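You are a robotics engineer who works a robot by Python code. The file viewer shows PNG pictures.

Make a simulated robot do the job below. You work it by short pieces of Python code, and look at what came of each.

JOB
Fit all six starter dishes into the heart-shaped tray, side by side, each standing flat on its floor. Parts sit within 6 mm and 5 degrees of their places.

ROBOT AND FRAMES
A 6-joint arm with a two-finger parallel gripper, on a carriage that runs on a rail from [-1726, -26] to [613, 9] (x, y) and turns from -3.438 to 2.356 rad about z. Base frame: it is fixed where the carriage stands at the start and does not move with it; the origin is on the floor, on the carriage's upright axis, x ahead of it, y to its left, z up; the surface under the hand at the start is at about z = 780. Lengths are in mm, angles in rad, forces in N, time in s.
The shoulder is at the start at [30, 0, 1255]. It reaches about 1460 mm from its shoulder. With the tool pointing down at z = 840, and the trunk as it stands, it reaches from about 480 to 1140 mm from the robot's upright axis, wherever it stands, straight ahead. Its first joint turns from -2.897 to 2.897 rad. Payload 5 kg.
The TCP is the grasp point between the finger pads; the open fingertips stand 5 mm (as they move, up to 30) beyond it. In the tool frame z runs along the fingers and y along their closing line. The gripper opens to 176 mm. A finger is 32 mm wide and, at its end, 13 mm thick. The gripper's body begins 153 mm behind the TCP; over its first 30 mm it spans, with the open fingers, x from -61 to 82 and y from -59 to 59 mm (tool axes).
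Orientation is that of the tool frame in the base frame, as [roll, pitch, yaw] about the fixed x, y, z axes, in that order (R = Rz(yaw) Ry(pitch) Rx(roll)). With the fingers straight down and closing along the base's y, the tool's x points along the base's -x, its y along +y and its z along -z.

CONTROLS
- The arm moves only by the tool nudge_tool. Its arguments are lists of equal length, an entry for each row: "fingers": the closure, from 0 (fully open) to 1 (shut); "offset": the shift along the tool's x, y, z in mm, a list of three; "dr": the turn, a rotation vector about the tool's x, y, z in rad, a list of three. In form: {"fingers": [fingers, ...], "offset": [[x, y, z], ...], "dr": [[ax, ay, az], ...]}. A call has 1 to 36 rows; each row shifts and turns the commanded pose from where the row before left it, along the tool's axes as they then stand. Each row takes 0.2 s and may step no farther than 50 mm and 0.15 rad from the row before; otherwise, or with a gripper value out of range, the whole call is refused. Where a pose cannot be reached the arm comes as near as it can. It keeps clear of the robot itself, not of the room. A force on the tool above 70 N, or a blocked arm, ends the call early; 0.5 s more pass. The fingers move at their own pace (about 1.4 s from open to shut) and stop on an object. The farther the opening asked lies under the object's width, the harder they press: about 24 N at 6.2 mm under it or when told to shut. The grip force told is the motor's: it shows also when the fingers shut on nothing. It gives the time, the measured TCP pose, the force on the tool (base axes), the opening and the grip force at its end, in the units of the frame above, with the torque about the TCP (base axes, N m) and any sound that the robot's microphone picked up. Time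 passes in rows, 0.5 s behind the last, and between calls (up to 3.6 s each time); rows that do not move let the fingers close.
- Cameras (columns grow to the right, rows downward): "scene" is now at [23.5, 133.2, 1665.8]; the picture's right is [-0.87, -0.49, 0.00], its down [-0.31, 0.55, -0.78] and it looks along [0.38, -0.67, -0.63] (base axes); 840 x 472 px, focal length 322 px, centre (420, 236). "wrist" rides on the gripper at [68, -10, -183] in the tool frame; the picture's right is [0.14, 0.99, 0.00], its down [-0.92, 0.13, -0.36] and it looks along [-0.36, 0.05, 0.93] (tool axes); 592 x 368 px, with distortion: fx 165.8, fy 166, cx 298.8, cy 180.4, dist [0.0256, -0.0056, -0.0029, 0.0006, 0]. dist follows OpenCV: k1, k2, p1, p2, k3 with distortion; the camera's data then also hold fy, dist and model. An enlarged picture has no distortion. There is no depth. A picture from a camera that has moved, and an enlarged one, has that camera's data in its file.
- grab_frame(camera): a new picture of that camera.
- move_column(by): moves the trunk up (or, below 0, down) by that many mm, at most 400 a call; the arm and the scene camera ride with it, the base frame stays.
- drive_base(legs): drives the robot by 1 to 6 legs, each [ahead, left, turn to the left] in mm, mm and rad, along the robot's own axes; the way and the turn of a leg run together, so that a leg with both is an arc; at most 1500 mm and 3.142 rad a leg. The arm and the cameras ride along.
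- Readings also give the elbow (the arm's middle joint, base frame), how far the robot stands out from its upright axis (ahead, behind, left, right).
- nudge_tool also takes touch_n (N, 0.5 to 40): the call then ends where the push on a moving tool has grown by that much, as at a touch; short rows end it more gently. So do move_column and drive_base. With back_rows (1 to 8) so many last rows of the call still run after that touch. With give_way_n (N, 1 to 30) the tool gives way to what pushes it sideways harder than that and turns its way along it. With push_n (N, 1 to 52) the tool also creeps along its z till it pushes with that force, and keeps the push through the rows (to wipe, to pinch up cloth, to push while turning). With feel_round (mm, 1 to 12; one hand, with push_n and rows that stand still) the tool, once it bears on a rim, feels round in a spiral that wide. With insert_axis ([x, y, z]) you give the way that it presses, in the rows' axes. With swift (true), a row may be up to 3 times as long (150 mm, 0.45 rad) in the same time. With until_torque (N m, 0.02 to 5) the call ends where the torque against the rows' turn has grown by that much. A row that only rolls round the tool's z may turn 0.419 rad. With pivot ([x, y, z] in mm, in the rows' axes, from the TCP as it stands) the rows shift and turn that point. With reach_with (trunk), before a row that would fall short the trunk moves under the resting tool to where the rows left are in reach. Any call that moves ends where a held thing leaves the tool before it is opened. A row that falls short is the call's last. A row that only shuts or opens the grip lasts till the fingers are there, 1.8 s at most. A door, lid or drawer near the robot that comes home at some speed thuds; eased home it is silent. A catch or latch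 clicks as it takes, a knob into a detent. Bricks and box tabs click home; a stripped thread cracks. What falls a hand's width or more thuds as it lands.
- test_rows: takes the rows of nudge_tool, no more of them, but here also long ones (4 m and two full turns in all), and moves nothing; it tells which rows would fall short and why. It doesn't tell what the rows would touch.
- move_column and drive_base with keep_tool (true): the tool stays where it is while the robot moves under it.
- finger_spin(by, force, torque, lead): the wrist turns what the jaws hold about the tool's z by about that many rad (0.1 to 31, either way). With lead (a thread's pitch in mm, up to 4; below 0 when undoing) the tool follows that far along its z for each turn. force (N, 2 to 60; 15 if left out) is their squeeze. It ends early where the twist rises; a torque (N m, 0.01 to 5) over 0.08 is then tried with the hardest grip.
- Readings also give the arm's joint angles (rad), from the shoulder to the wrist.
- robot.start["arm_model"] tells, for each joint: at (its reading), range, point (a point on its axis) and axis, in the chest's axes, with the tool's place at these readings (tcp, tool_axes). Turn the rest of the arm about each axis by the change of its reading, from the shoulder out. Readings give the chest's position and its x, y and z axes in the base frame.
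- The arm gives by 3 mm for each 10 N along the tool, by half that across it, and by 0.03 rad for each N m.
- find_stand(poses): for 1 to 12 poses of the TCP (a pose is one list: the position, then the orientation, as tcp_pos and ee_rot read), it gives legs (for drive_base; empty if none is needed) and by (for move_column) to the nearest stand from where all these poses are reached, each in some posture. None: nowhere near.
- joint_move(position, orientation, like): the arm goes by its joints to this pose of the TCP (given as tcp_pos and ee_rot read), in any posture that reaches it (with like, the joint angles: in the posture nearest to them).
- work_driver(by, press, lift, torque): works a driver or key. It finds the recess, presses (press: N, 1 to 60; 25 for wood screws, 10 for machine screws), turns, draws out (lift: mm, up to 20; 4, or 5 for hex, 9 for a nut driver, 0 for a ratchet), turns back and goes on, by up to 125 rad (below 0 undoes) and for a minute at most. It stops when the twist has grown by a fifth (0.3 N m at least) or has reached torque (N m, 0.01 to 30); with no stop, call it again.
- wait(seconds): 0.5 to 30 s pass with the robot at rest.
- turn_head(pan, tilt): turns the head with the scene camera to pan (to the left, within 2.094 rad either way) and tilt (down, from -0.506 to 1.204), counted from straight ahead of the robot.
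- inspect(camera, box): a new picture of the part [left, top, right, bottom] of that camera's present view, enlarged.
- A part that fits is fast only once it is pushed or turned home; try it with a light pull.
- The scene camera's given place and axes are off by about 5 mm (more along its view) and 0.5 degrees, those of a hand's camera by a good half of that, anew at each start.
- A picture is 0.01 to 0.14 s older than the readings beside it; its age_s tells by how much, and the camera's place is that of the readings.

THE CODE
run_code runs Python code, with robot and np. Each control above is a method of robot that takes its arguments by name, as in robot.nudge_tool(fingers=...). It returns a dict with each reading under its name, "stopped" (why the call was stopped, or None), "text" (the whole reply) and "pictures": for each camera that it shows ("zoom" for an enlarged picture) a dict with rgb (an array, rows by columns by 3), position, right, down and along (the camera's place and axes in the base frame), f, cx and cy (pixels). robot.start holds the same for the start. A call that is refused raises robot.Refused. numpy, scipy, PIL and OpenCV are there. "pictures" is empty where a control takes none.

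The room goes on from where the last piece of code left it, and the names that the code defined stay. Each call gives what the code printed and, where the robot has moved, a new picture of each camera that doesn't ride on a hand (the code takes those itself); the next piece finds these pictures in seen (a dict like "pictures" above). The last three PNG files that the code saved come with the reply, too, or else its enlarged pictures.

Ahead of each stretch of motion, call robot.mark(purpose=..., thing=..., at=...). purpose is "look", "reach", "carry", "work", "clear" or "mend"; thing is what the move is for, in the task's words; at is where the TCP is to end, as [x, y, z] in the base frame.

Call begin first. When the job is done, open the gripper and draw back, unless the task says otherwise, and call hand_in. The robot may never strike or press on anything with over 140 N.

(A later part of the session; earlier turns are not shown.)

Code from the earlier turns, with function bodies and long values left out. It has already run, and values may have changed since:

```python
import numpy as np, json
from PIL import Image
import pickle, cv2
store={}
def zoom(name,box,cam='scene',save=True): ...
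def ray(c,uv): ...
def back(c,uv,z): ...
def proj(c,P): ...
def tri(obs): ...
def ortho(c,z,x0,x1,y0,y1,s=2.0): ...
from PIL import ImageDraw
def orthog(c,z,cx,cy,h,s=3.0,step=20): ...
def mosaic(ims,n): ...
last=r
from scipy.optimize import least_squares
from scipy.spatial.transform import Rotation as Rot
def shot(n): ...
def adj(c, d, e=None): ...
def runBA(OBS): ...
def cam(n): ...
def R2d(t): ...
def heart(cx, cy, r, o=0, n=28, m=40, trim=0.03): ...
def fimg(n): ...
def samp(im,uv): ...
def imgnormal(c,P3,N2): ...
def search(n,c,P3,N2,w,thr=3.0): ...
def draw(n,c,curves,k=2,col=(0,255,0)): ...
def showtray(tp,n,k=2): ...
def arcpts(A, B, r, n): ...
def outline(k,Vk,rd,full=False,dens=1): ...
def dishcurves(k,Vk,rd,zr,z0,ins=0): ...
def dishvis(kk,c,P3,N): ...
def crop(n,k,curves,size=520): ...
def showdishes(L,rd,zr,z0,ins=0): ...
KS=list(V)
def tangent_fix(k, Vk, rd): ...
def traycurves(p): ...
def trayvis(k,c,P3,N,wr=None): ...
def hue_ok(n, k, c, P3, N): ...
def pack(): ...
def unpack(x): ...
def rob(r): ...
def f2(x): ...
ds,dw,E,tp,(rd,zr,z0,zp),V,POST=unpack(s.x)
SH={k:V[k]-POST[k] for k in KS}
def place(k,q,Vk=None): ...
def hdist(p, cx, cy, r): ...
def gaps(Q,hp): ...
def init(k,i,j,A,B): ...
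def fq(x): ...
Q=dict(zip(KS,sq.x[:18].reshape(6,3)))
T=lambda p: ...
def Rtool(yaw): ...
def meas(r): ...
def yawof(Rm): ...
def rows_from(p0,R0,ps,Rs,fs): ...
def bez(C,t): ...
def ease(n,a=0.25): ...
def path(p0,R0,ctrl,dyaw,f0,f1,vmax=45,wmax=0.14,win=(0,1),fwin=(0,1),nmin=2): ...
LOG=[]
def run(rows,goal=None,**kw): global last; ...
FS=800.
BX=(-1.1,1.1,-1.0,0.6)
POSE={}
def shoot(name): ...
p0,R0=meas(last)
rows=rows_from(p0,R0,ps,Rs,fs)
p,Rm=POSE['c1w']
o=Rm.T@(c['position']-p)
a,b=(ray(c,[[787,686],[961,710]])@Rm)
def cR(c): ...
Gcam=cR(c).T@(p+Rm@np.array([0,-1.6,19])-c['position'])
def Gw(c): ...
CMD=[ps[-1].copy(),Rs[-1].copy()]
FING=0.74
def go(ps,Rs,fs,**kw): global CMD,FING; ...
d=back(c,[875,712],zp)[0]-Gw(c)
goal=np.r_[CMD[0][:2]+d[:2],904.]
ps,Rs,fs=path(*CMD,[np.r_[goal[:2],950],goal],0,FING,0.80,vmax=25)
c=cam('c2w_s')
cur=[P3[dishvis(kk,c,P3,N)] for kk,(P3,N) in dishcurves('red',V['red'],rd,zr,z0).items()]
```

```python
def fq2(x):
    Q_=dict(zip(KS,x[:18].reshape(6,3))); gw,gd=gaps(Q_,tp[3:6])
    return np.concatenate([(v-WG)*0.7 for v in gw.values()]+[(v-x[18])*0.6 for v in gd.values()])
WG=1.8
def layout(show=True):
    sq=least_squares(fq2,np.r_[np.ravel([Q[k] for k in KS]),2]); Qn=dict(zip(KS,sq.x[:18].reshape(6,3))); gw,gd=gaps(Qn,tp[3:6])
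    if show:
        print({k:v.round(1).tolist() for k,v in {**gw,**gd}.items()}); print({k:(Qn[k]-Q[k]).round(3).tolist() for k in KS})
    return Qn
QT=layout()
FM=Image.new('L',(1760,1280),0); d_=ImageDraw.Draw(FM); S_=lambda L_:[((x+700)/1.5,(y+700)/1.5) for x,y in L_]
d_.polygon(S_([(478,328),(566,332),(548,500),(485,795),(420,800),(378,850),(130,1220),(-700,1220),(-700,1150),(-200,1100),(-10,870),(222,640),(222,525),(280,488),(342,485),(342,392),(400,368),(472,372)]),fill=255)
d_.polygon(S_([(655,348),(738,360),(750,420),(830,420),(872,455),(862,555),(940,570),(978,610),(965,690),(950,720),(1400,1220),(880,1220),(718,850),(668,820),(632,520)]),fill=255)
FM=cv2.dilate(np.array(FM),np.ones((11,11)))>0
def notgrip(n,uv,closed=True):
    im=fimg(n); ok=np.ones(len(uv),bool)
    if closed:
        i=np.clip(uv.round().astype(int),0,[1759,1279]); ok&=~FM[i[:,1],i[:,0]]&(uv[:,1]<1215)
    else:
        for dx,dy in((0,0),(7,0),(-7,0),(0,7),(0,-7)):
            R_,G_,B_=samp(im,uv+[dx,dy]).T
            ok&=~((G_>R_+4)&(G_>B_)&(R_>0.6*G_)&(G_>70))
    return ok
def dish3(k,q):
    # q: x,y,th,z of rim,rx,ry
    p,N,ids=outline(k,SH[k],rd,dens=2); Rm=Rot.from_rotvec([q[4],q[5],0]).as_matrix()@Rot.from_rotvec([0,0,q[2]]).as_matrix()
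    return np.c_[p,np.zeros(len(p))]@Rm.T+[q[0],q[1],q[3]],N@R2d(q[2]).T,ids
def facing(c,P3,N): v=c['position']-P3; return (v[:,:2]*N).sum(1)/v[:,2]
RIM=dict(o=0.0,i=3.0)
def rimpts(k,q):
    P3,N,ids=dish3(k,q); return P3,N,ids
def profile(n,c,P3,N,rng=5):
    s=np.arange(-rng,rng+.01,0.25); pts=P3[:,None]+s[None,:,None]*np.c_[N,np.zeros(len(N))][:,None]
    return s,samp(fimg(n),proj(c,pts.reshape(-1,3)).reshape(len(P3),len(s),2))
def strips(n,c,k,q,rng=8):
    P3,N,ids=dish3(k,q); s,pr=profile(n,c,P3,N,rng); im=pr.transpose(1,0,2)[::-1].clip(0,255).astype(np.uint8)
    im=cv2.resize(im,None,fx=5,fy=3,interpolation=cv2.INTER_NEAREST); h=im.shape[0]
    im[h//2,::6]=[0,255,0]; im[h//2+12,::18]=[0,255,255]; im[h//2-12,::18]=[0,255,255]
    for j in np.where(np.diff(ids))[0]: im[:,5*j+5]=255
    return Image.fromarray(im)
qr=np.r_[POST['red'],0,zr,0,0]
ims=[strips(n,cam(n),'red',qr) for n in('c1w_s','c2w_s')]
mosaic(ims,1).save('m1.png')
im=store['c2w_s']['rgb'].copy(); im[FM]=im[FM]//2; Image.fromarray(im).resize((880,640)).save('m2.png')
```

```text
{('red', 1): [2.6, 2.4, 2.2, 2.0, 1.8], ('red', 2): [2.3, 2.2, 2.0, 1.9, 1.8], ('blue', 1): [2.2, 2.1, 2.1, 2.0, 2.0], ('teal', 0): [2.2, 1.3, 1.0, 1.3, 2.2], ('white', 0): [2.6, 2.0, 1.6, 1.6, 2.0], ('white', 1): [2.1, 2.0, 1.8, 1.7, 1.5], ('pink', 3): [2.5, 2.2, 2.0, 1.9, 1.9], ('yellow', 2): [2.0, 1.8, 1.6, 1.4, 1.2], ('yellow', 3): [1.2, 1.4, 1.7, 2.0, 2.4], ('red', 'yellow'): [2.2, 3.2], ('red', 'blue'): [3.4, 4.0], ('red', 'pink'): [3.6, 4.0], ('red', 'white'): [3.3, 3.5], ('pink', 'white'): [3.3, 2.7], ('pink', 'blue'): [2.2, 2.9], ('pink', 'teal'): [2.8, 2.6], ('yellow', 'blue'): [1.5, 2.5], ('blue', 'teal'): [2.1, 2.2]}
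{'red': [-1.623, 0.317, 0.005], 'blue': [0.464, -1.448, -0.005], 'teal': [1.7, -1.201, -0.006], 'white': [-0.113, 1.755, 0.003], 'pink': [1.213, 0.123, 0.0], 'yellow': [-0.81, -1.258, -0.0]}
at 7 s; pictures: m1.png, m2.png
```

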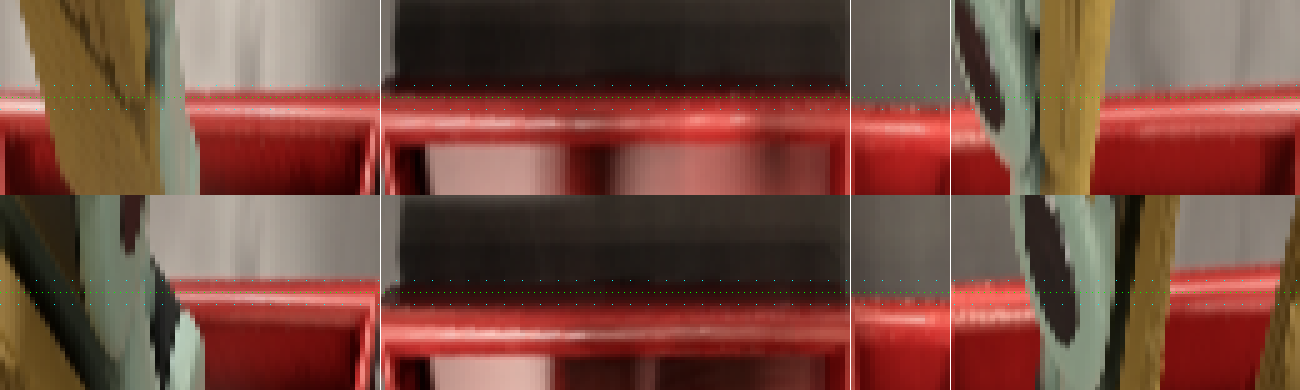

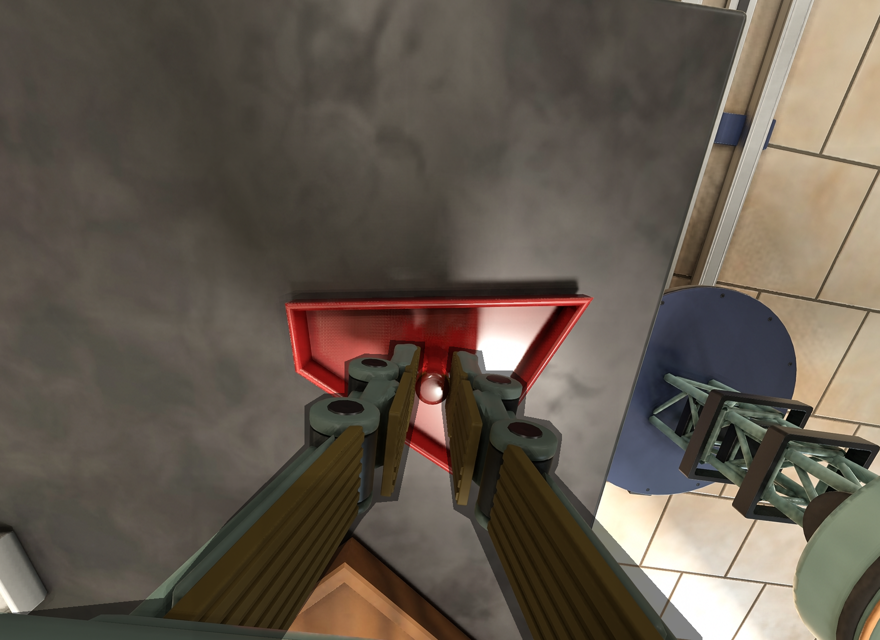

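```python
TW=3.3
def dishedges(k,q,c,tw=None):
    tw=TW if tw is None else tw
    P3,N,ids=dish3(k,q); f_=facing(c,P3,N); inner=f_>0.0
    # keep inner points off the corners
    Pi=P3-np.c_[N,np.zeros(len(N))]*tw
    return P3,Pi,N,ids,inner
def inside_margin(k):
    p,N,ids=outline(k,SH[k],rd,dens=2); pf=outline(k,SH[k],rd,True,6)[0]; pi=p-N*TW
    return np.linalg.norm(pi[:,None]-pf[None],axis=2).min(1)>TW-0.3
def postmask(c,q,uv):
    a=proj(c,[[q[0],q[1],q[3]+h] for h in np.linspace(-5,29,10)]); dep=(np.array([q[0],q[1],q[3]+25])-c['position'])@c['along']
    return np.linalg.norm(uv[:,None]-a[None],axis=2).min(1)>11*c['f']/dep
def matchdish(n,c,k,q,w,closed=True,extra=None):
    P3,Pi,N,ids,inner=dishedges(k,q,c); X=np.where(inner[:,None],Pi,P3)
    u,nr,ok=search(n,c,X,N,w,thr=2.5); uv=proj(c,X)
    ok&=(~inner|inside_margin(k))&postmask(c,q,uv)
    if closed is not None: ok&=notgrip(n,uv,closed)
    if extra is not None: ok&=extra(uv)
    return ok,u,nr,inner
def fitdish(n,c,k,q,free=(0,1,2,3),ws=(7,5,3,3),closed=True,extra=None,fit_tw=False,prior=None,quiet=False):
    q=np.array(q,float); free=list(free); tw=TW; q0=q.copy()
    for w in ws:
        ok,u,nr,inner=matchdish(n,c,k,q,w,closed,extra)
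        def f(x):
            qq=q.copy(); qq[free]=x[:len(free)]; P3,Pi,N,ids,_=dishedges(k,qq,c,x[-1] if fit_tw else None)
            r=((proj(c,np.where(inner[:,None],Pi,P3)[ok])-u[ok])*nr[ok]).sum(1)
            return r if prior is None else np.r_[r,((qq-q0)/prior)[free]]
        s=least_squares(f,np.r_[q[free],[tw] if fit_tw else []],loss='cauchy',f_scale=1.0,x_scale='jac'); q[free]=s.x[:len(free)]
    ids=dish3(k,q)[2][ok]; r=s.fun[:ok.sum()]
    if not quiet: print(k,n,'q',q[:2].round(2),'th %.2f z %.2f'%(np.degrees(q[2]),q[3]),'tilt',np.degrees(q[4:]).round(2),'tw',s.x[-1].round(2) if fit_tw else '',{int(i):(int((ids==i).sum()),float(np.median(r[ids==i]).round(1)),float(np.median(abs(r[ids==i])).round(1))) for i in set(ids)})
    return q
q1=fitdish('c1w_s',cam('c1w_s'),'red',qr,closed=False); fitdish('c1w_s',cam('c1w_s'),'red',q1,closed=False,fit_tw=True,free=(0,1,2))
q2=fitdish('c2w_s',cam('c2w_s'),'red',qr+[0.8,0,0,0,0,0]); fitdish('c2w_s',cam('c2w_s'),'red',q2,fit_tw=True,free=(0,1,2))
mosaic([strips('c1w_s',cam('c1w_s'),'red',q1),strips('c2w_s',cam('c2w_s'),'red',q2)],1).save('m1.png')
for n in('c1w','c2w'):
    p,Rm=POSE[n]; c=store[n+'_s']; print(Rm.T@(c['position']-p), Rot.from_matrix(Rm.T@cR(c)).as_rotvec(), 'G',Gw(cam(n+'_s')))
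```

```text
red c1w_s q [ 289.44 -566.98] th 0.03 z 863.74 tilt [0. 0.] tw  {0: (65, -0.0, 0.5), 1: (91, -0.0, 0.3), 2: (20, 1.4, 1.4), 3: (52, -0.8, 0.9)}
red c1w_s q [ 289.73 -566.99] th 0.04 z 863.74 tilt [0. 0.] tw 3.0 {0: (63, 0.3, 0.5), 1: (92, 0.1, 0.2), 2: (20, 1.7, 1.7), 3: (50, -0.2, 0.5)}
red c2w_s q [ 290.75 -566.7 ] th 0.05 z 864.16 tilt [0. 0.] tw  {0: (35, 0.0, 0.2), 1: (92, -0.0, 0.2), 2: (20, 0.5, 0.5), 3: (31, -0.8, 0.8)}
red c2w_s q [ 290.94 -566.7 ] th 0.08 z 864.16 tilt [0. 0.] tw 3.1 {0: (35, 0.2, 0.2), 1: (92, 0.0, 0.2), 2: (20, 0.5, 0.5), 3: (31, -0.2, 0.3)}
[  67.9846   -8.8661 -181.6651] [-0.3048 -0.266   1.4142] G [ 289.3648 -568.2314  957.1944]
[  66.1772   -8.3224 -183.2902] [-0.3053 -0.2681  1.4152] G [ 291.9065 -565.8592  885.7273]
at 7 s; pictures: m1.png
```

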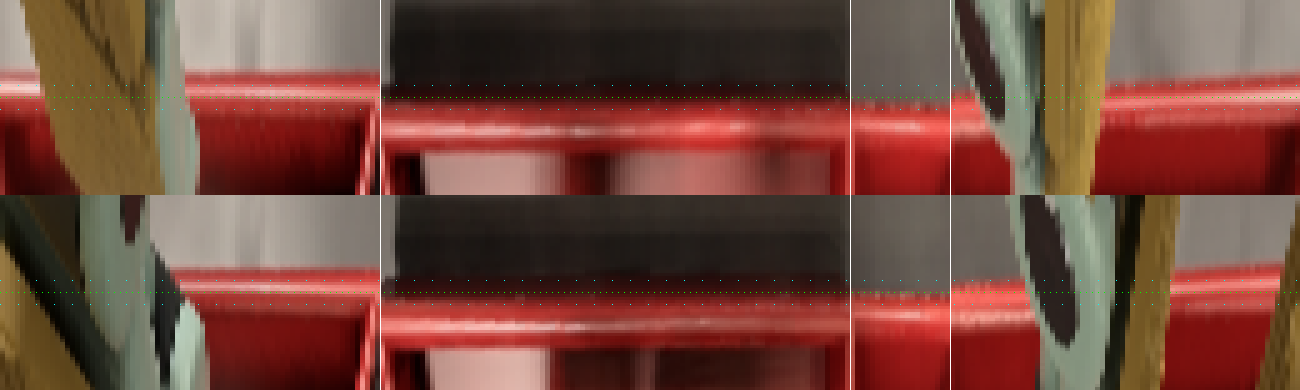

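```python
CH=dict(red=[1,-.5,-.5],blue=[-.5,-.5,1],teal=[-1,.5,.5],yellow=[0,1,-1],pink=[.5,-1,.5],white=[0,0,1])
def search_s(n,c,P3,N2,w,ch,thr=2.0):
    im=fimg(n); H,W=im.shape[:2]
    uv,nr,sc=imgnormal(c,P3,N2); t=np.c_[-nr[:,1],nr[:,0]]
    s=np.arange(-w-1,w+1.01,0.25)
    pr=sum(samp(im,uv[:,None]+s[None,:,None]*nr[:,None]+k*t[:,None]) for k in(-2,-1,0,1,2))/5@np.array(ch,float)
    g=(pr[:,:-8]-pr[:,8:])/2; ss=s[4:-4]
    i=(g*np.exp(-0.5*(ss/(w*1.2))**2)).argmax(1); ok=(i>0)&(i<len(ss)-1)&(g[np.arange(len(i)),i]>thr)&(uv[:,0]>w+3)&(uv[:,0]<W-w-3)&(uv[:,1]>w+3)&(uv[:,1]<H-w-3)
    return uv+ss[i][:,None]*nr,nr,ok
def matchdish(n,c,k,q,w,closed=True,extra=None):
    P3,Pi,N,ids,inner=dishedges(k,q,c); X=np.where(inner[:,None],Pi,P3)
    u,nr,ok=search(n,c,X,N,w,thr=2.5); u2,_,ok2=search_s(n,c,X,N,w,CH[k]); uv=proj(c,X)
    u=np.where(inner[:,None],u,u2); ok=np.where(inner,ok,ok2)
    ok&=(~inner|inside_margin(k))&postmask(c,q,uv)
    if closed is not None: ok&=notgrip(n,uv,closed)
    if extra is not None: ok&=extra(uv)
    return ok,u,nr,inner
q1=fitdish('c1w_s',cam('c1w_s'),'red',qr,closed=False,ws=(4,3,3))
q2=fitdish('c2w_s',cam('c2w_s'),'red',qr+[1.5,0,0,0,0,0],ws=(4,3,3))
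mosaic([strips('c1w_s',cam('c1w_s'),'red',q1),strips('c2w_s',cam('c2w_s'),'red',q2)],1).save('m1.png')
def wrap(a): return (a+np.pi)%(2*np.pi)-np.pi
def target(k,tp_=None):
    t=tp if tp_ is None else tp_
    return np.r_[R2d(t[2])@QT[k][:2]+t[:2],wrap(QT[k][2]+t[2])]
def carry_goal(k,q,z):
    T=target(k); dy=wrap(T[2]-q[2]); off=R2d(dy)@(CMD[0][:2]-q[:2]); return np.r_[T[:2]+off,z],dy
goal,dy=carry_goal('red',q2,943); print(goal,np.degrees(dy))
a=CMD[0]
ps,Rs,fs=path(*CMD,[a+[0,0,80],np.r_[(a[:2]+goal[:2])/2,1000],goal+[0,0,50],goal],dy,1,1,vmax=36,win=(0.08,0.92))
print(np.array(ps).round(0).tolist())
robot.mark(purpose='carry',thing='red starter dish',at=goal.tolist())
go(ps,Rs,fs)
c=shoot('c3w'); Image.fromarray(c['rgb']).save('w.png')
```

```text
red c1w_s q [ 288.62 -566.55] th 0.00 z 870.24 tilt [0. 0.] tw  {0: (54, 0.1, 0.1), 1: (91, 0.0, 0.2), 3: (45, 0.1, 0.6)}
red c2w_s q [ 291.17 -566.25] th -0.58 z 866.29 tilt [0. 0.] tw  {0: (36, 0.3, 0.5), 1: (79, -0.3, 0.8), 2: (20, 1.3, 1.3), 3: (30, -1.4, 1.4)}
[ 532.3642 -574.9524  943.    ] -50.456523728213114
[[291.0, -564.0, 914.0], [299.0, -564.0, 935.0], [322.0, -565.0, 959.0], [352.0, -567.0, 973.0], [384.0, -568.0, 981.0], [418.0, -570.0, 985.0], [451.0, -571.0, 985.0], [484.0, -573.0, 981.0], [515.0, -574.0, 969.0], [530.0, -575.0, 953.0], [532.0, -575.0, 943.0]]
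rows 11 stopped stopped in row 8: the held thing left the tool; the commanded pose is now the measured one tcp [ 429.  -568.9  984.4] rot [-3.134, -0.015, 2.59] yaw 148.40 F [1.1, -0.7, 0.1] T [0.06, 0.28, 0.02] open 0.1 grip 18.2 J [1.679, 0.616, 0.0, 2.257, -0.052, 0.269, -1.091] chest [475.2, 6.2, 1255.3] {}
  off goal [-103.4    6.1   41.4]
time_s: 8.9
tcp_pos: [429.0, -568.9, 984.4]
ee_rot: [-3.134, -0.015, 2.59]
ft_force: [1.1, -0.7, 0.1]
torque: [0.06, 0.28, 0.02]
opening: 0.1
gripper_force: 18.2
joint angles: [1.679, 0.616, 0.0, 2.257, -0.052, 0.269, -1.091]
elbow: [452.0, -405.4, 1757.6]
joints allow a turn about the tool's z of: [4.014, -1.92]
trunk travel left (down, up): [-222.0, 128.0]
robot x, y, heading: [471.9, 7.8, -0.015]
stands out: [374.0, 2433.0, 337.0, 648.0]
chest position: [475.2, 6.2, 1255.3]
chest axes: [[0.9999, -0.0138, -0.0011], [0.0138, 0.9999, 0.0002], [0.0011, -0.0002, 1.0]]
head pan, tilt: [-1.056, 0.684]
stopped in row 8: the held thing left the tool; the commanded pose is now the measured one
at 9 s; pictures: scene, m1.png, w.png
```

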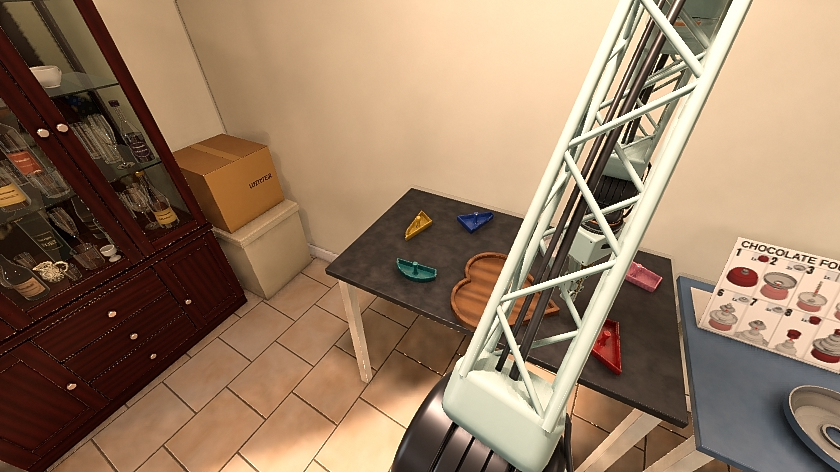

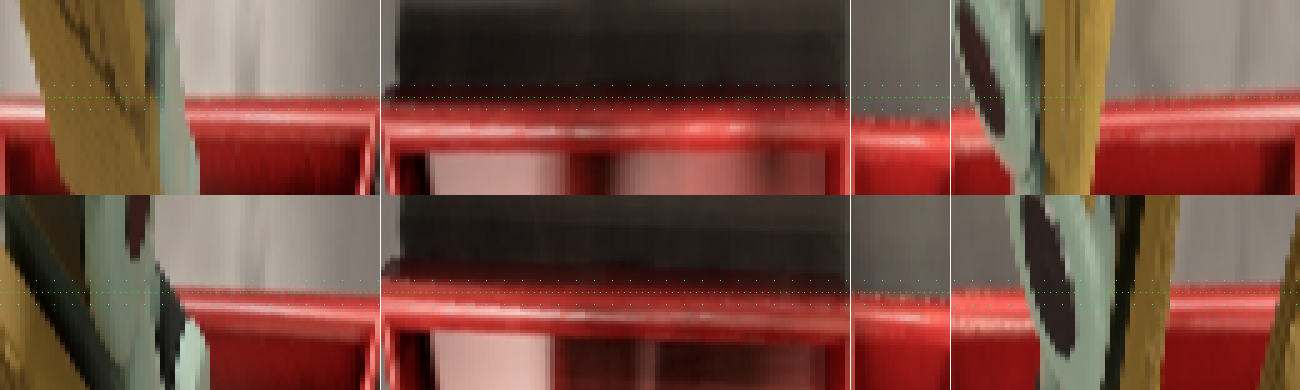

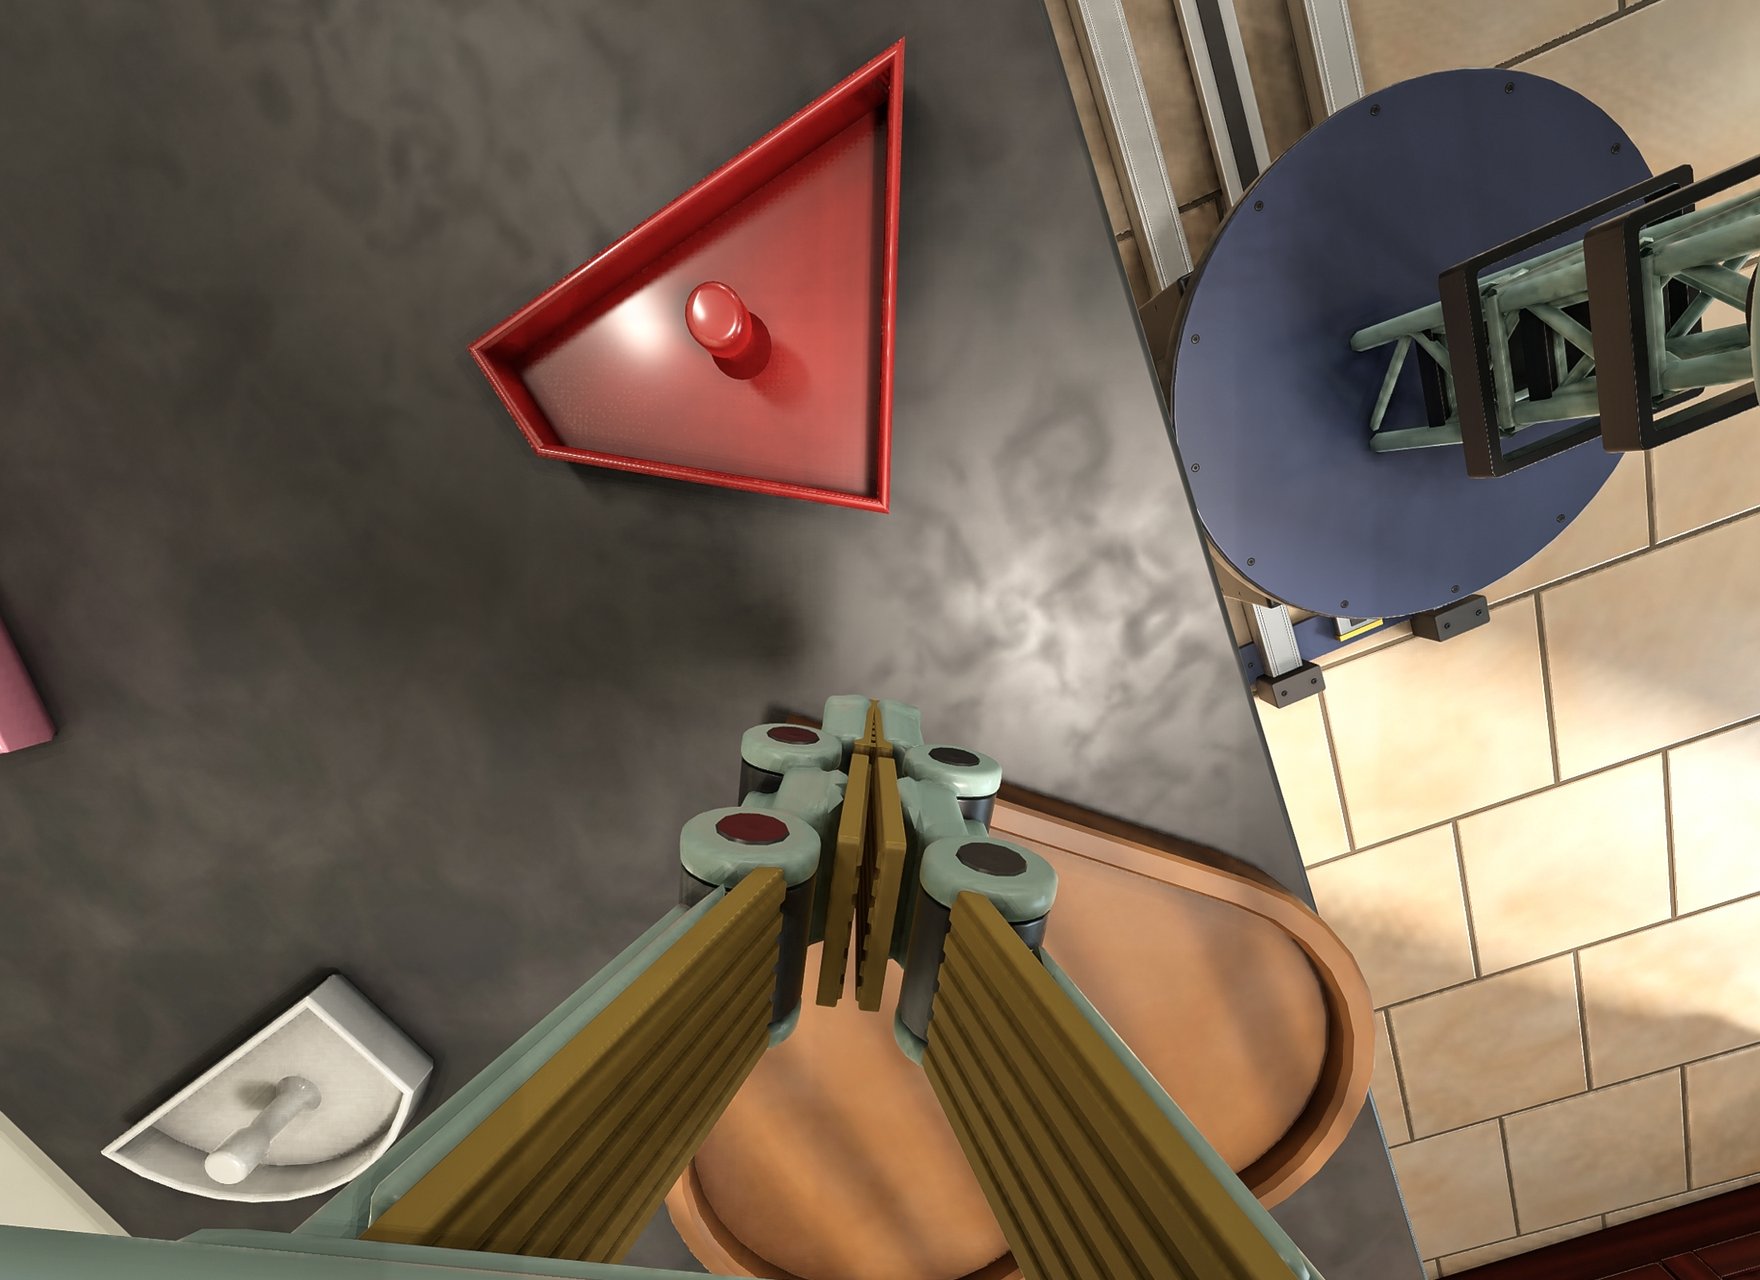

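```python
print(LOG[-2]['text'])
c=cam('c3w_s'); W_=back(c,[[889,514],[905,38],[469,348],[538,455]],zr); print(W_.round(1),'post',back(c,[716,313],zp))
A=SH['red']-SH['red'].mean(0); B=W_[:,:2]-W_[:,:2].mean(0); th=np.arctan2((A[:,0]*B[:,1]-A[:,1]*B[:,0]).sum(),(A*B).sum())
print('th',np.degrees(th),'scale',np.linalg.norm(B)/np.linalg.norm(A),'post',W_[:,:2].mean(0)-R2d(th)@SH['red'].mean(0))
# fingertip model over the scene zoom at the hover and the wrist pictures
def fingerpts(name,op,zs=(0,10,20,30)):
    p,Rm=POSE[name]; return [np.array([p+Rm@np.array([x,s*op/2,z]) for x in np.linspace(-16,16,9) for s in(-1,1)]) for z in zs]
E['c1']=np.zeros(6)
draw('c1_grip',cam('c1_grip'),fingerpts('c1w',45.5,(0,30)),4).crop((800,700,1700,1800)).save('m1.png')
mosaic([Image.fromarray(store[n]['rgb']).crop((700,640,1060,1040)).resize((810,900),Image.LANCZOS) for n in('c2w_s','c3w_s')],2).save('m2.png')
zoom('c3_grip',[510,250,650,329])
```

```text
time_s: 6.9
tcp_pos: [289.8, -564.6, 903.0]
ee_rot: [3.139, -0.002, 3.131]
ft_force: [0.9, 0.1, 0.4]
mean force: [0.14, -0.03, -0.38]
torque: [0.01, 0.02, 0.0]
opening: 18.0
gripper_force: 23.7
joint angles: [1.913, 0.766, 0.0, 2.201, -0.01, 0.175, -1.906]
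elbow: [333.6, -447.3, 1692.0]
joints allow a turn about the tool's z of: [4.887, -1.047]
trunk travel left (down, up): [-222.0, 128.0]
robot x, y, heading: [471.9, 7.8, -0.015]
stands out: [374.0, 2433.0, 337.0, 636.0]
chest position: [474.2, 6.6, 1256.3]
chest axes: [[0.9999, -0.0139, 0.0], [0.0139, 0.9999, 0.0], [0.0, 0.0, 1.0]]
head pan, tilt: [-1.056, 0.684]
[[ 374.2 -539.9  866.6]
 [ 253.8 -482.6  866.6]
 [ 270.5 -647.2  866.6]
 [ 307.7 -643.8  866.6]] post [[ 301.6403 -564.8171  895.3976]]
th -2.916452424643182 scale 0.9972770886672114 post [ 302.4674 -564.9572]
at 9 s; pictures: m1.png, m2.png, c3_grip.png
```

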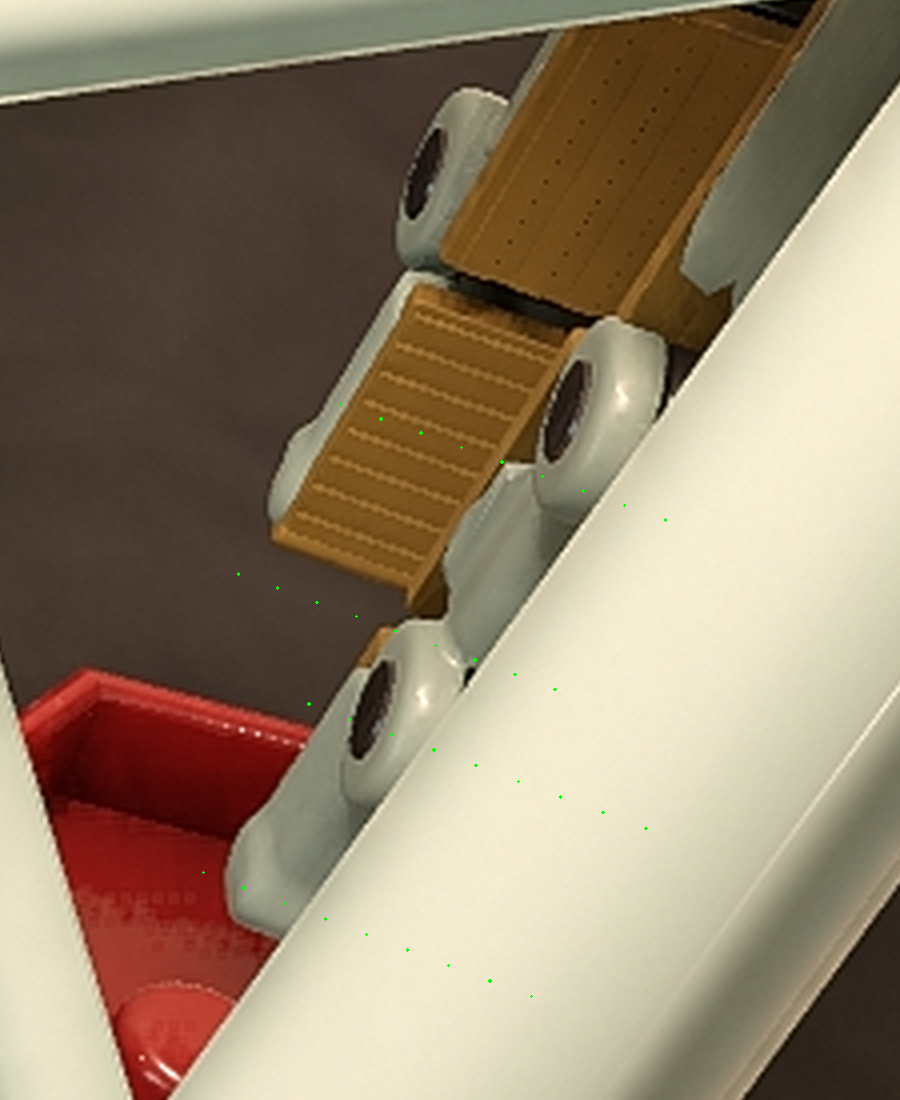

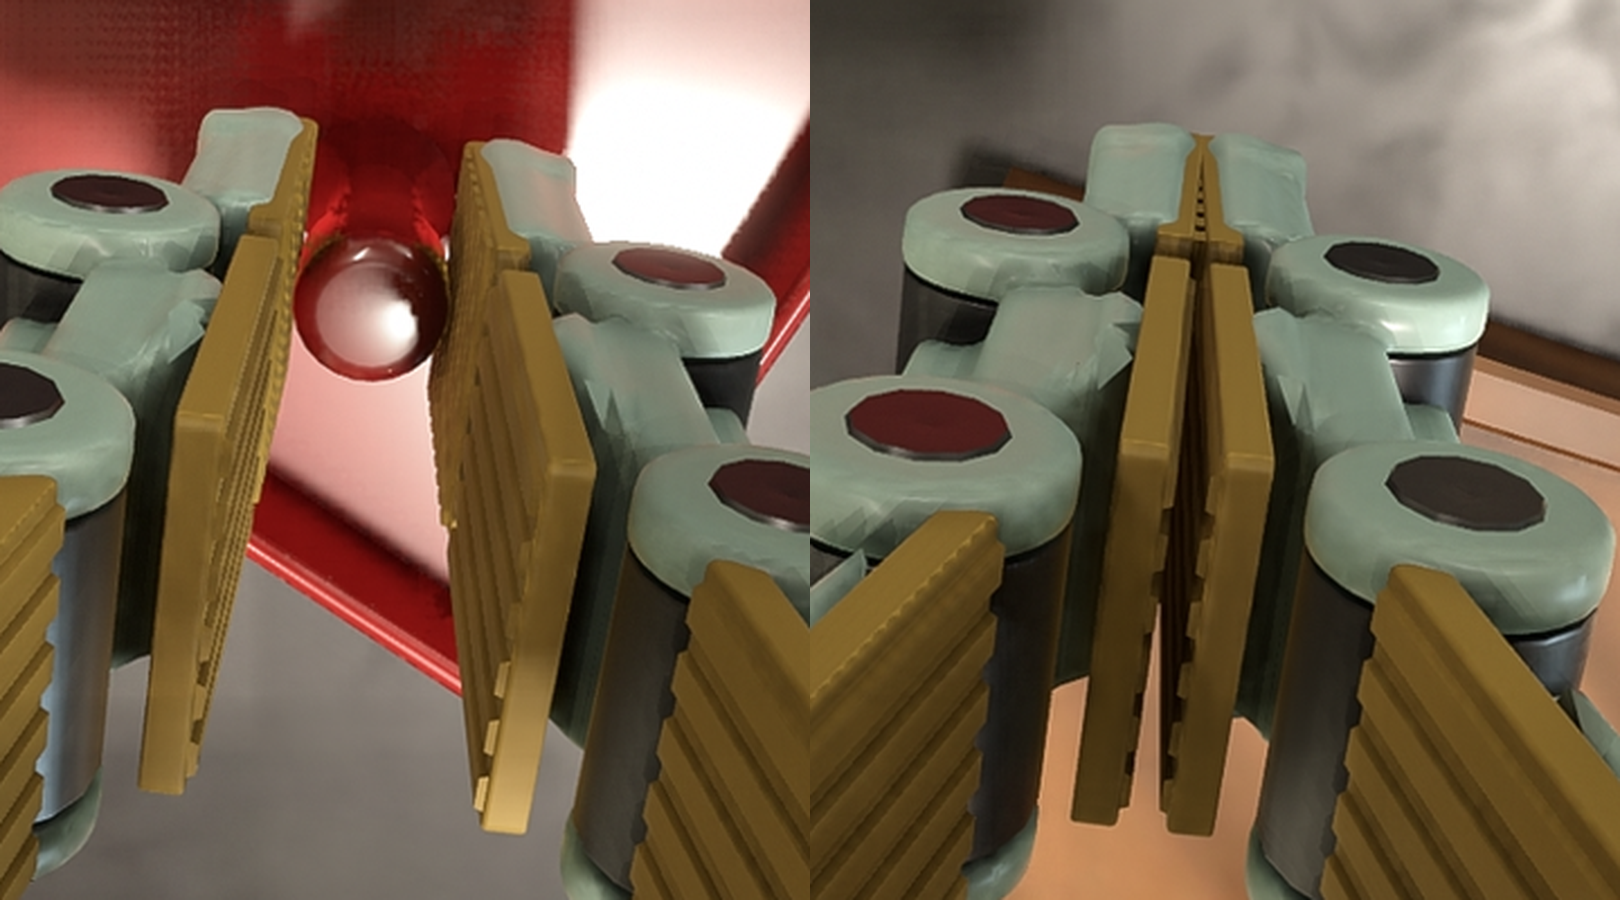

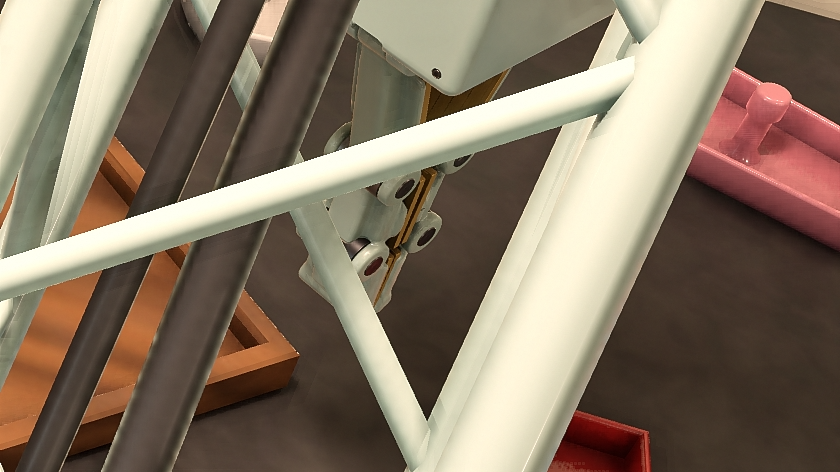

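```python
last=robot.wait(seconds=0.5); print(last['tcp_pos'],last['ee_rot'],last.get('mean force'),last['ft_force'],last['torque'])
CMD=list(meas(last)); c=cam('c3w_s'); print('G',Gw(c))
q3=fitdish('c3w_s',c,'red',[302.4,-565,np.radians(-2.9),zr,0,0],free=(0,1,2),closed=None,ws=(5,4,3))
strips('c3w_s',c,'red',q3).save('m1.png')
print(np.degrees(Rot.from_matrix(Rtool(yawof(CMD[1])).T@CMD[1]).as_rotvec()))
```

```text
[427.2, -569.5, 984.9] [-3.134, -0.013, 2.592] [-0.17, 0.13, -0.08] [0.4, -0.5, 0.2] [0.04, 0.02, -0.01]
G [ 428.6425 -571.4226  966.3157]
red c3w_s q [ 301.79 -565.3 ] th -2.72 z 866.56 tilt [0. 0.] tw  {0: (76, 0.0, 0.2), 1: (94, -0.0, 0.0), 2: (20, 1.0, 1.0), 3: (66, -1.0, 1.0)}
[ 0.435   0.7448 -0.0028]
at 9 s; pictures: scene, m1.png
```

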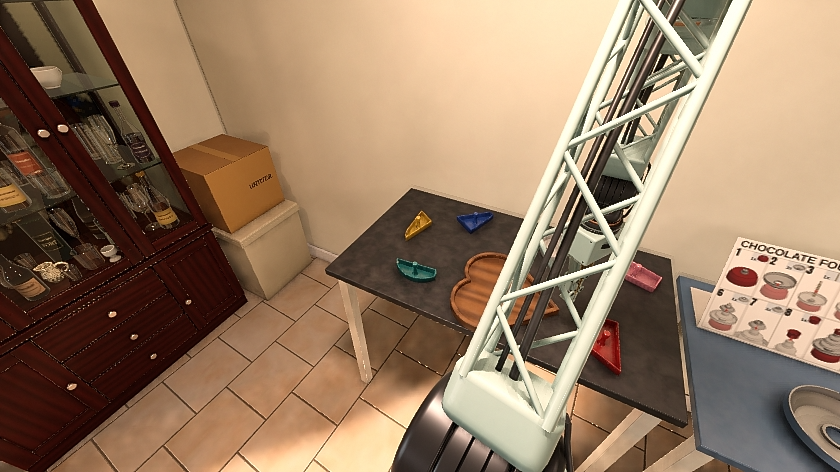

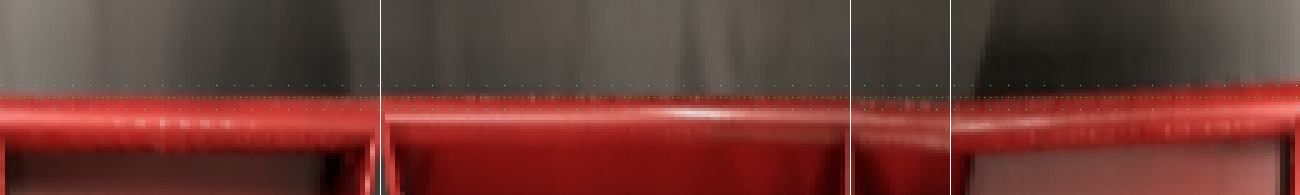

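```python
goal=np.r_[q3[:2]+2.0*CMD[1][:2,1],894.]
ps,Rs,fs=path(*CMD,[np.r_[goal[:2]+[10,0],995],np.r_[goal[:2],985],np.r_[goal[:2],960],goal],0,0.76,0.76,vmax=30)
print(np.array(ps).round(0).tolist())
robot.mark(purpose='mend',thing='red starter dish',at=goal.tolist())
go(ps+[goal]*4,Rs+[Rs[-1]]*4,fs+[0.76,1.0,1.0,1.0])
c=shoot('c4w'); 
mosaic([Image.fromarray(store[n]['rgb']).crop((700,620,1060,1020)).resize((810,900),Image.LANCZOS) for n in('c2w_s','c4w_s')],2).save('m2.png')
```

```text
[[418.0, -569.0, 986.0], [396.0, -568.0, 987.0], [368.0, -567.0, 988.0], [341.0, -565.0, 987.0], [315.0, -564.0, 978.0], [304.0, -564.0, 953.0], [303.0, -564.0, 925.0], [303.0, -564.0, 903.0], [303.0, -564.0, 894.0]]
rows 13 stopped None tcp [ 302.7 -563.4  895.9] rot [-3.142, -0.001, 2.589] yaw 148.34 F [0.9, -0.6, 0.2] T [-0.09, 0.06, -0.01] open 17.6 grip 23.8 J [1.895, 0.778, 0.0, 2.211, 0.0, 0.152, -1.356] chest [473.9, 6.2, 1255.0] {'mean force': [-0.27, -0.08, 0.26]}
  off goal [-0.1  0.2  1.9]
at 13 s; pictures: scene, m2.png
```

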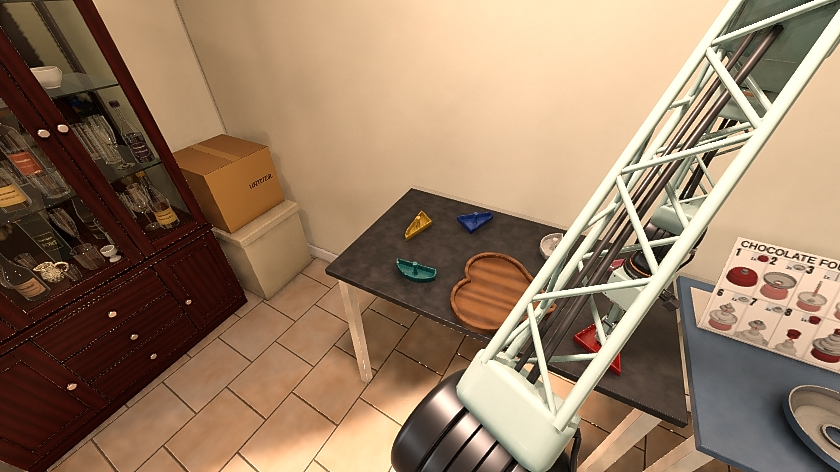

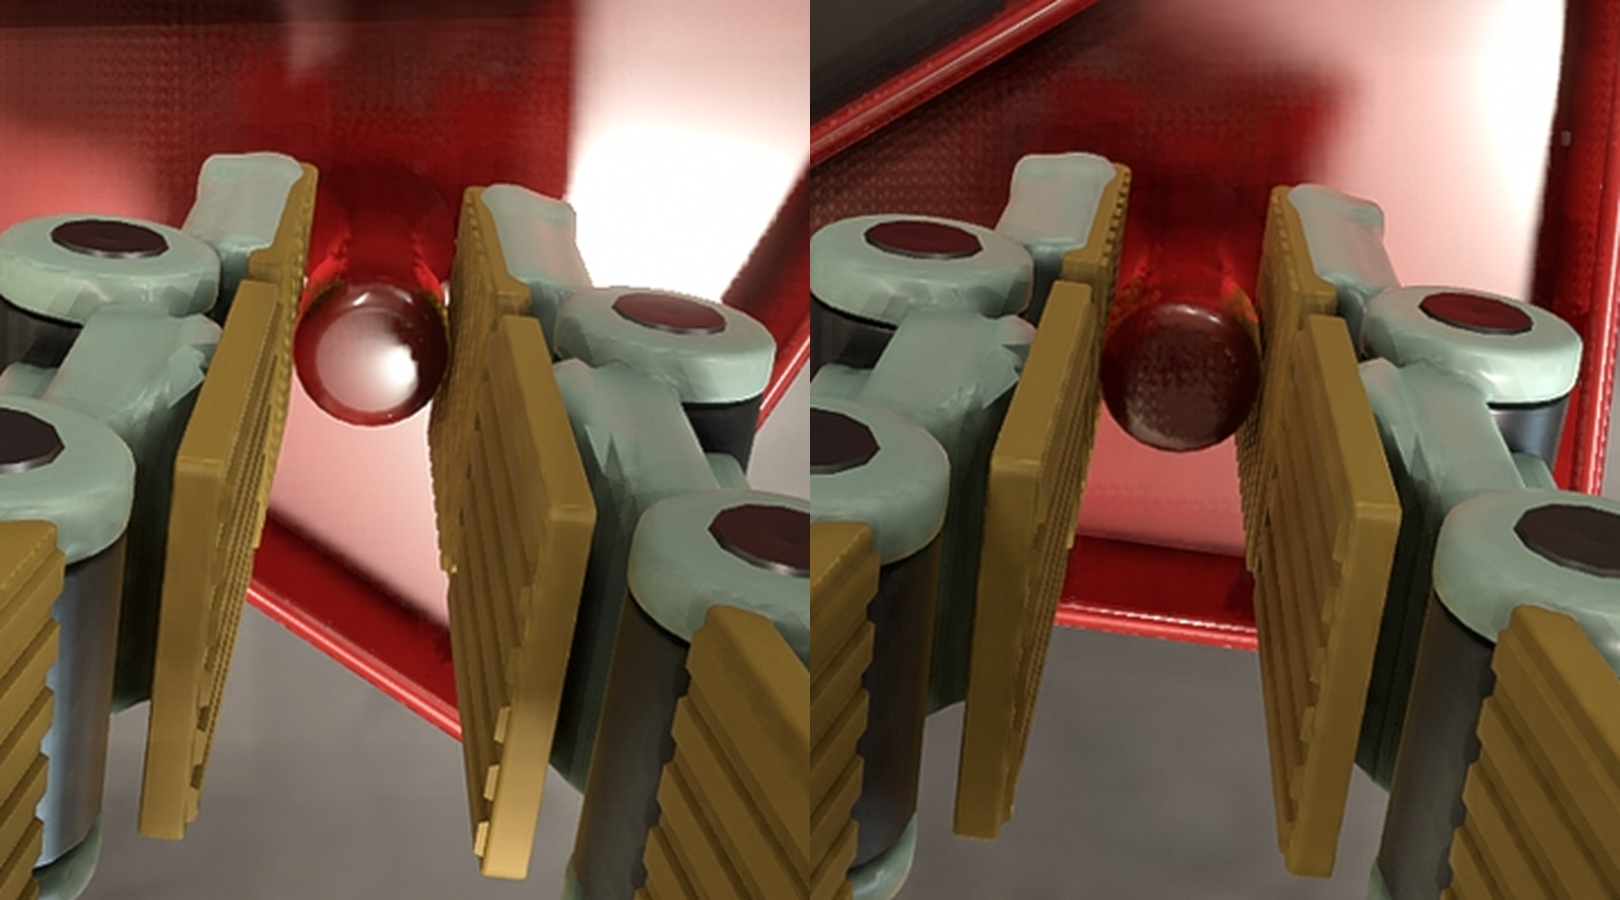

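```python
a=CMD[0].copy(); zs=[2,5,9,13,15,15,15,15]
robot.mark(purpose='carry',thing='red starter dish',at=(a+[0,0,15]).tolist())
go([a+[0,0,z] for z in zs],[CMD[1]]*len(zs),[1.0]*len(zs))
c=shoot('c5w'); 
mosaic([Image.fromarray(store[n]['rgb']).crop((500,350,1250,1100)) for n in('c4w_s','c5w_s')],2).save('m2.png')
```

```text
rows 8 stopped None tcp [ 303.4 -563.2  910. ] rot [3.14, -0.001, 2.591] yaw 148.45 F [-0.4, 0.0, -1.5] T [-0.01, 0.01, 0.02] open 17.6 grip 23.9 J [1.895, 0.754, 0.0, 2.213, 0.0, 0.176, -1.358] chest [473.9, 6.2, 1254.9] {'mean force': [0.03, 0.01, -2.21]}
  off goal [0.6 0.4 1. ]
at 14 s; pictures: scene, m2.png
```

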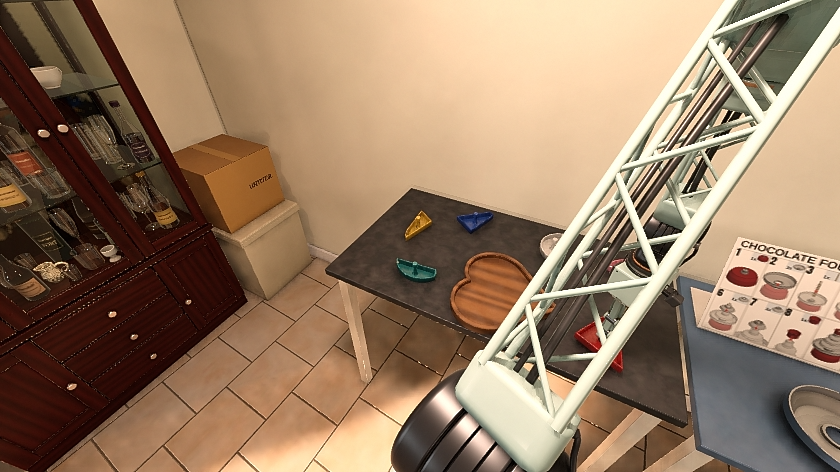

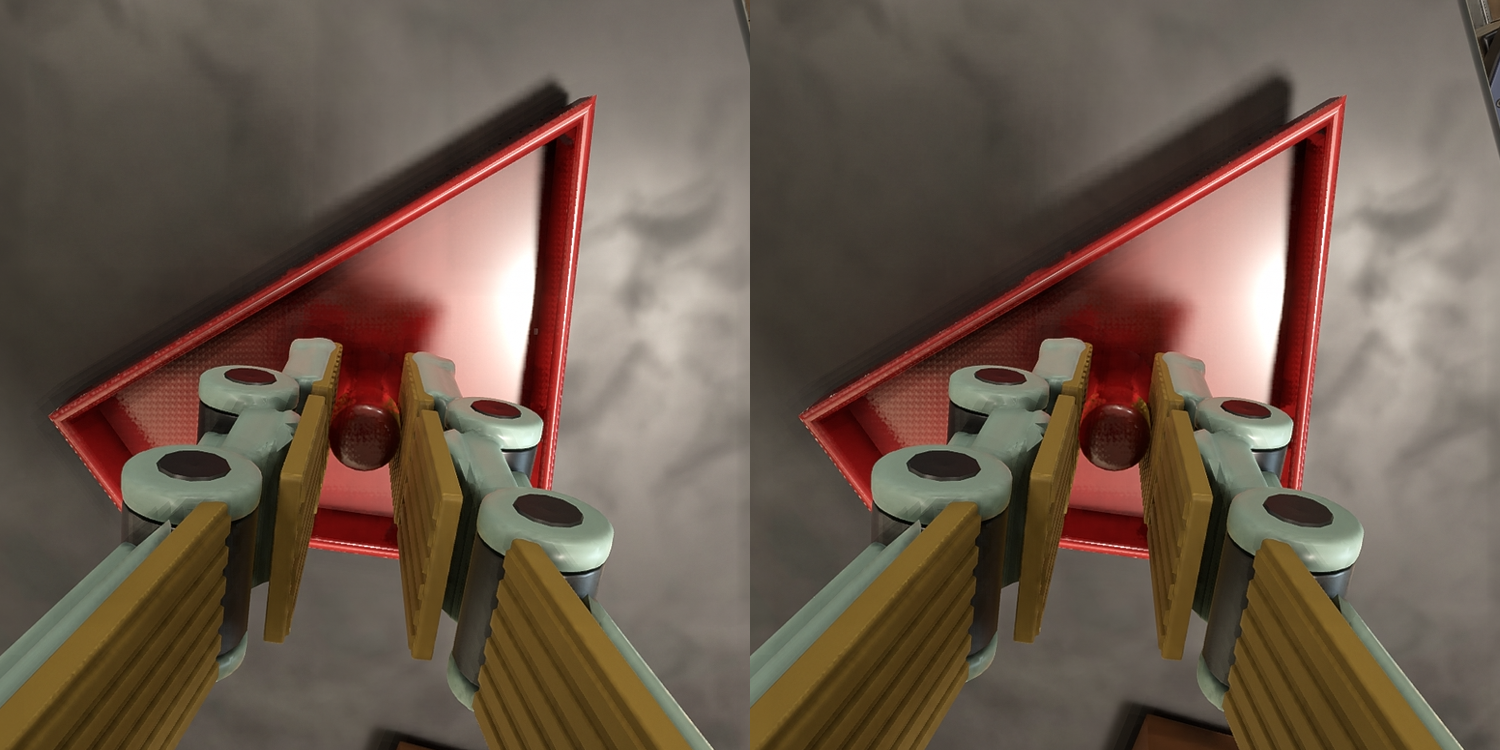

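```python
q5=fitdish('c5w_s',cam('c5w_s'),'red',q3+[0,0,0,15,0,0],free=(0,1,2),ws=(7,5,3,3))
print('G',Gw(cam('c5w_s')))
goal,dy=carry_goal('red',q5,931); print(goal,np.degrees(dy))
a=CMD[0]
ps,Rs,fs=path(*CMD,[a+[0,0,45],np.r_[(a[:2]+goal[:2])/2,950],goal+[0,0,22],goal],dy,1,1,vmax=27,win=(0.05,0.92))
print(np.array(ps).round(0).tolist())
robot.mark(purpose='carry',thing='red starter dish',at=goal.tolist())
go(ps,Rs,fs)
c=shoot('c6w'); Image.fromarray(c['rgb']).save('w.png')
```

```text
red c5w_s q [ 301.76 -564.98] th -2.39 z 881.56 tilt [0. 0.] tw  {0: (47, -0.0, 0.3), 1: (92, 0.0, 0.3), 3: (13, 0.8, 0.8)}
G [ 303.6406 -563.6212  891.3241]
[ 532.723  -577.1604  931.    ] -48.65310641487961
[[304.0, -564.0, 916.0], [314.0, -564.0, 928.0], [336.0, -566.0, 938.0], [362.0, -567.0, 943.0], [387.0, -569.0, 946.0], [413.0, -570.0, 948.0], [438.0, -572.0, 948.0], [464.0, -573.0, 948.0], [490.0, -575.0, 946.0], [514.0, -576.0, 942.0], [529.0, -577.0, 937.0], [533.0, -577.0, 931.0]]
rows 12 stopped None tcp [ 534.2 -576.4  929.3] rot [3.141, -0.006, 1.741] yaw 99.75 F [0.1, 0.5, -2.7] T [-0.06, -0.04, 0.0] open 17.6 grip 24.0 J [1.504, 0.71, 0.0, 2.251, -0.002, 0.183, -0.117] chest [473.8, 6.4, 1255.0] {}
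  off goal [ 1.5  0.8 -1.7]
at 17 s; pictures: scene, w.png
```

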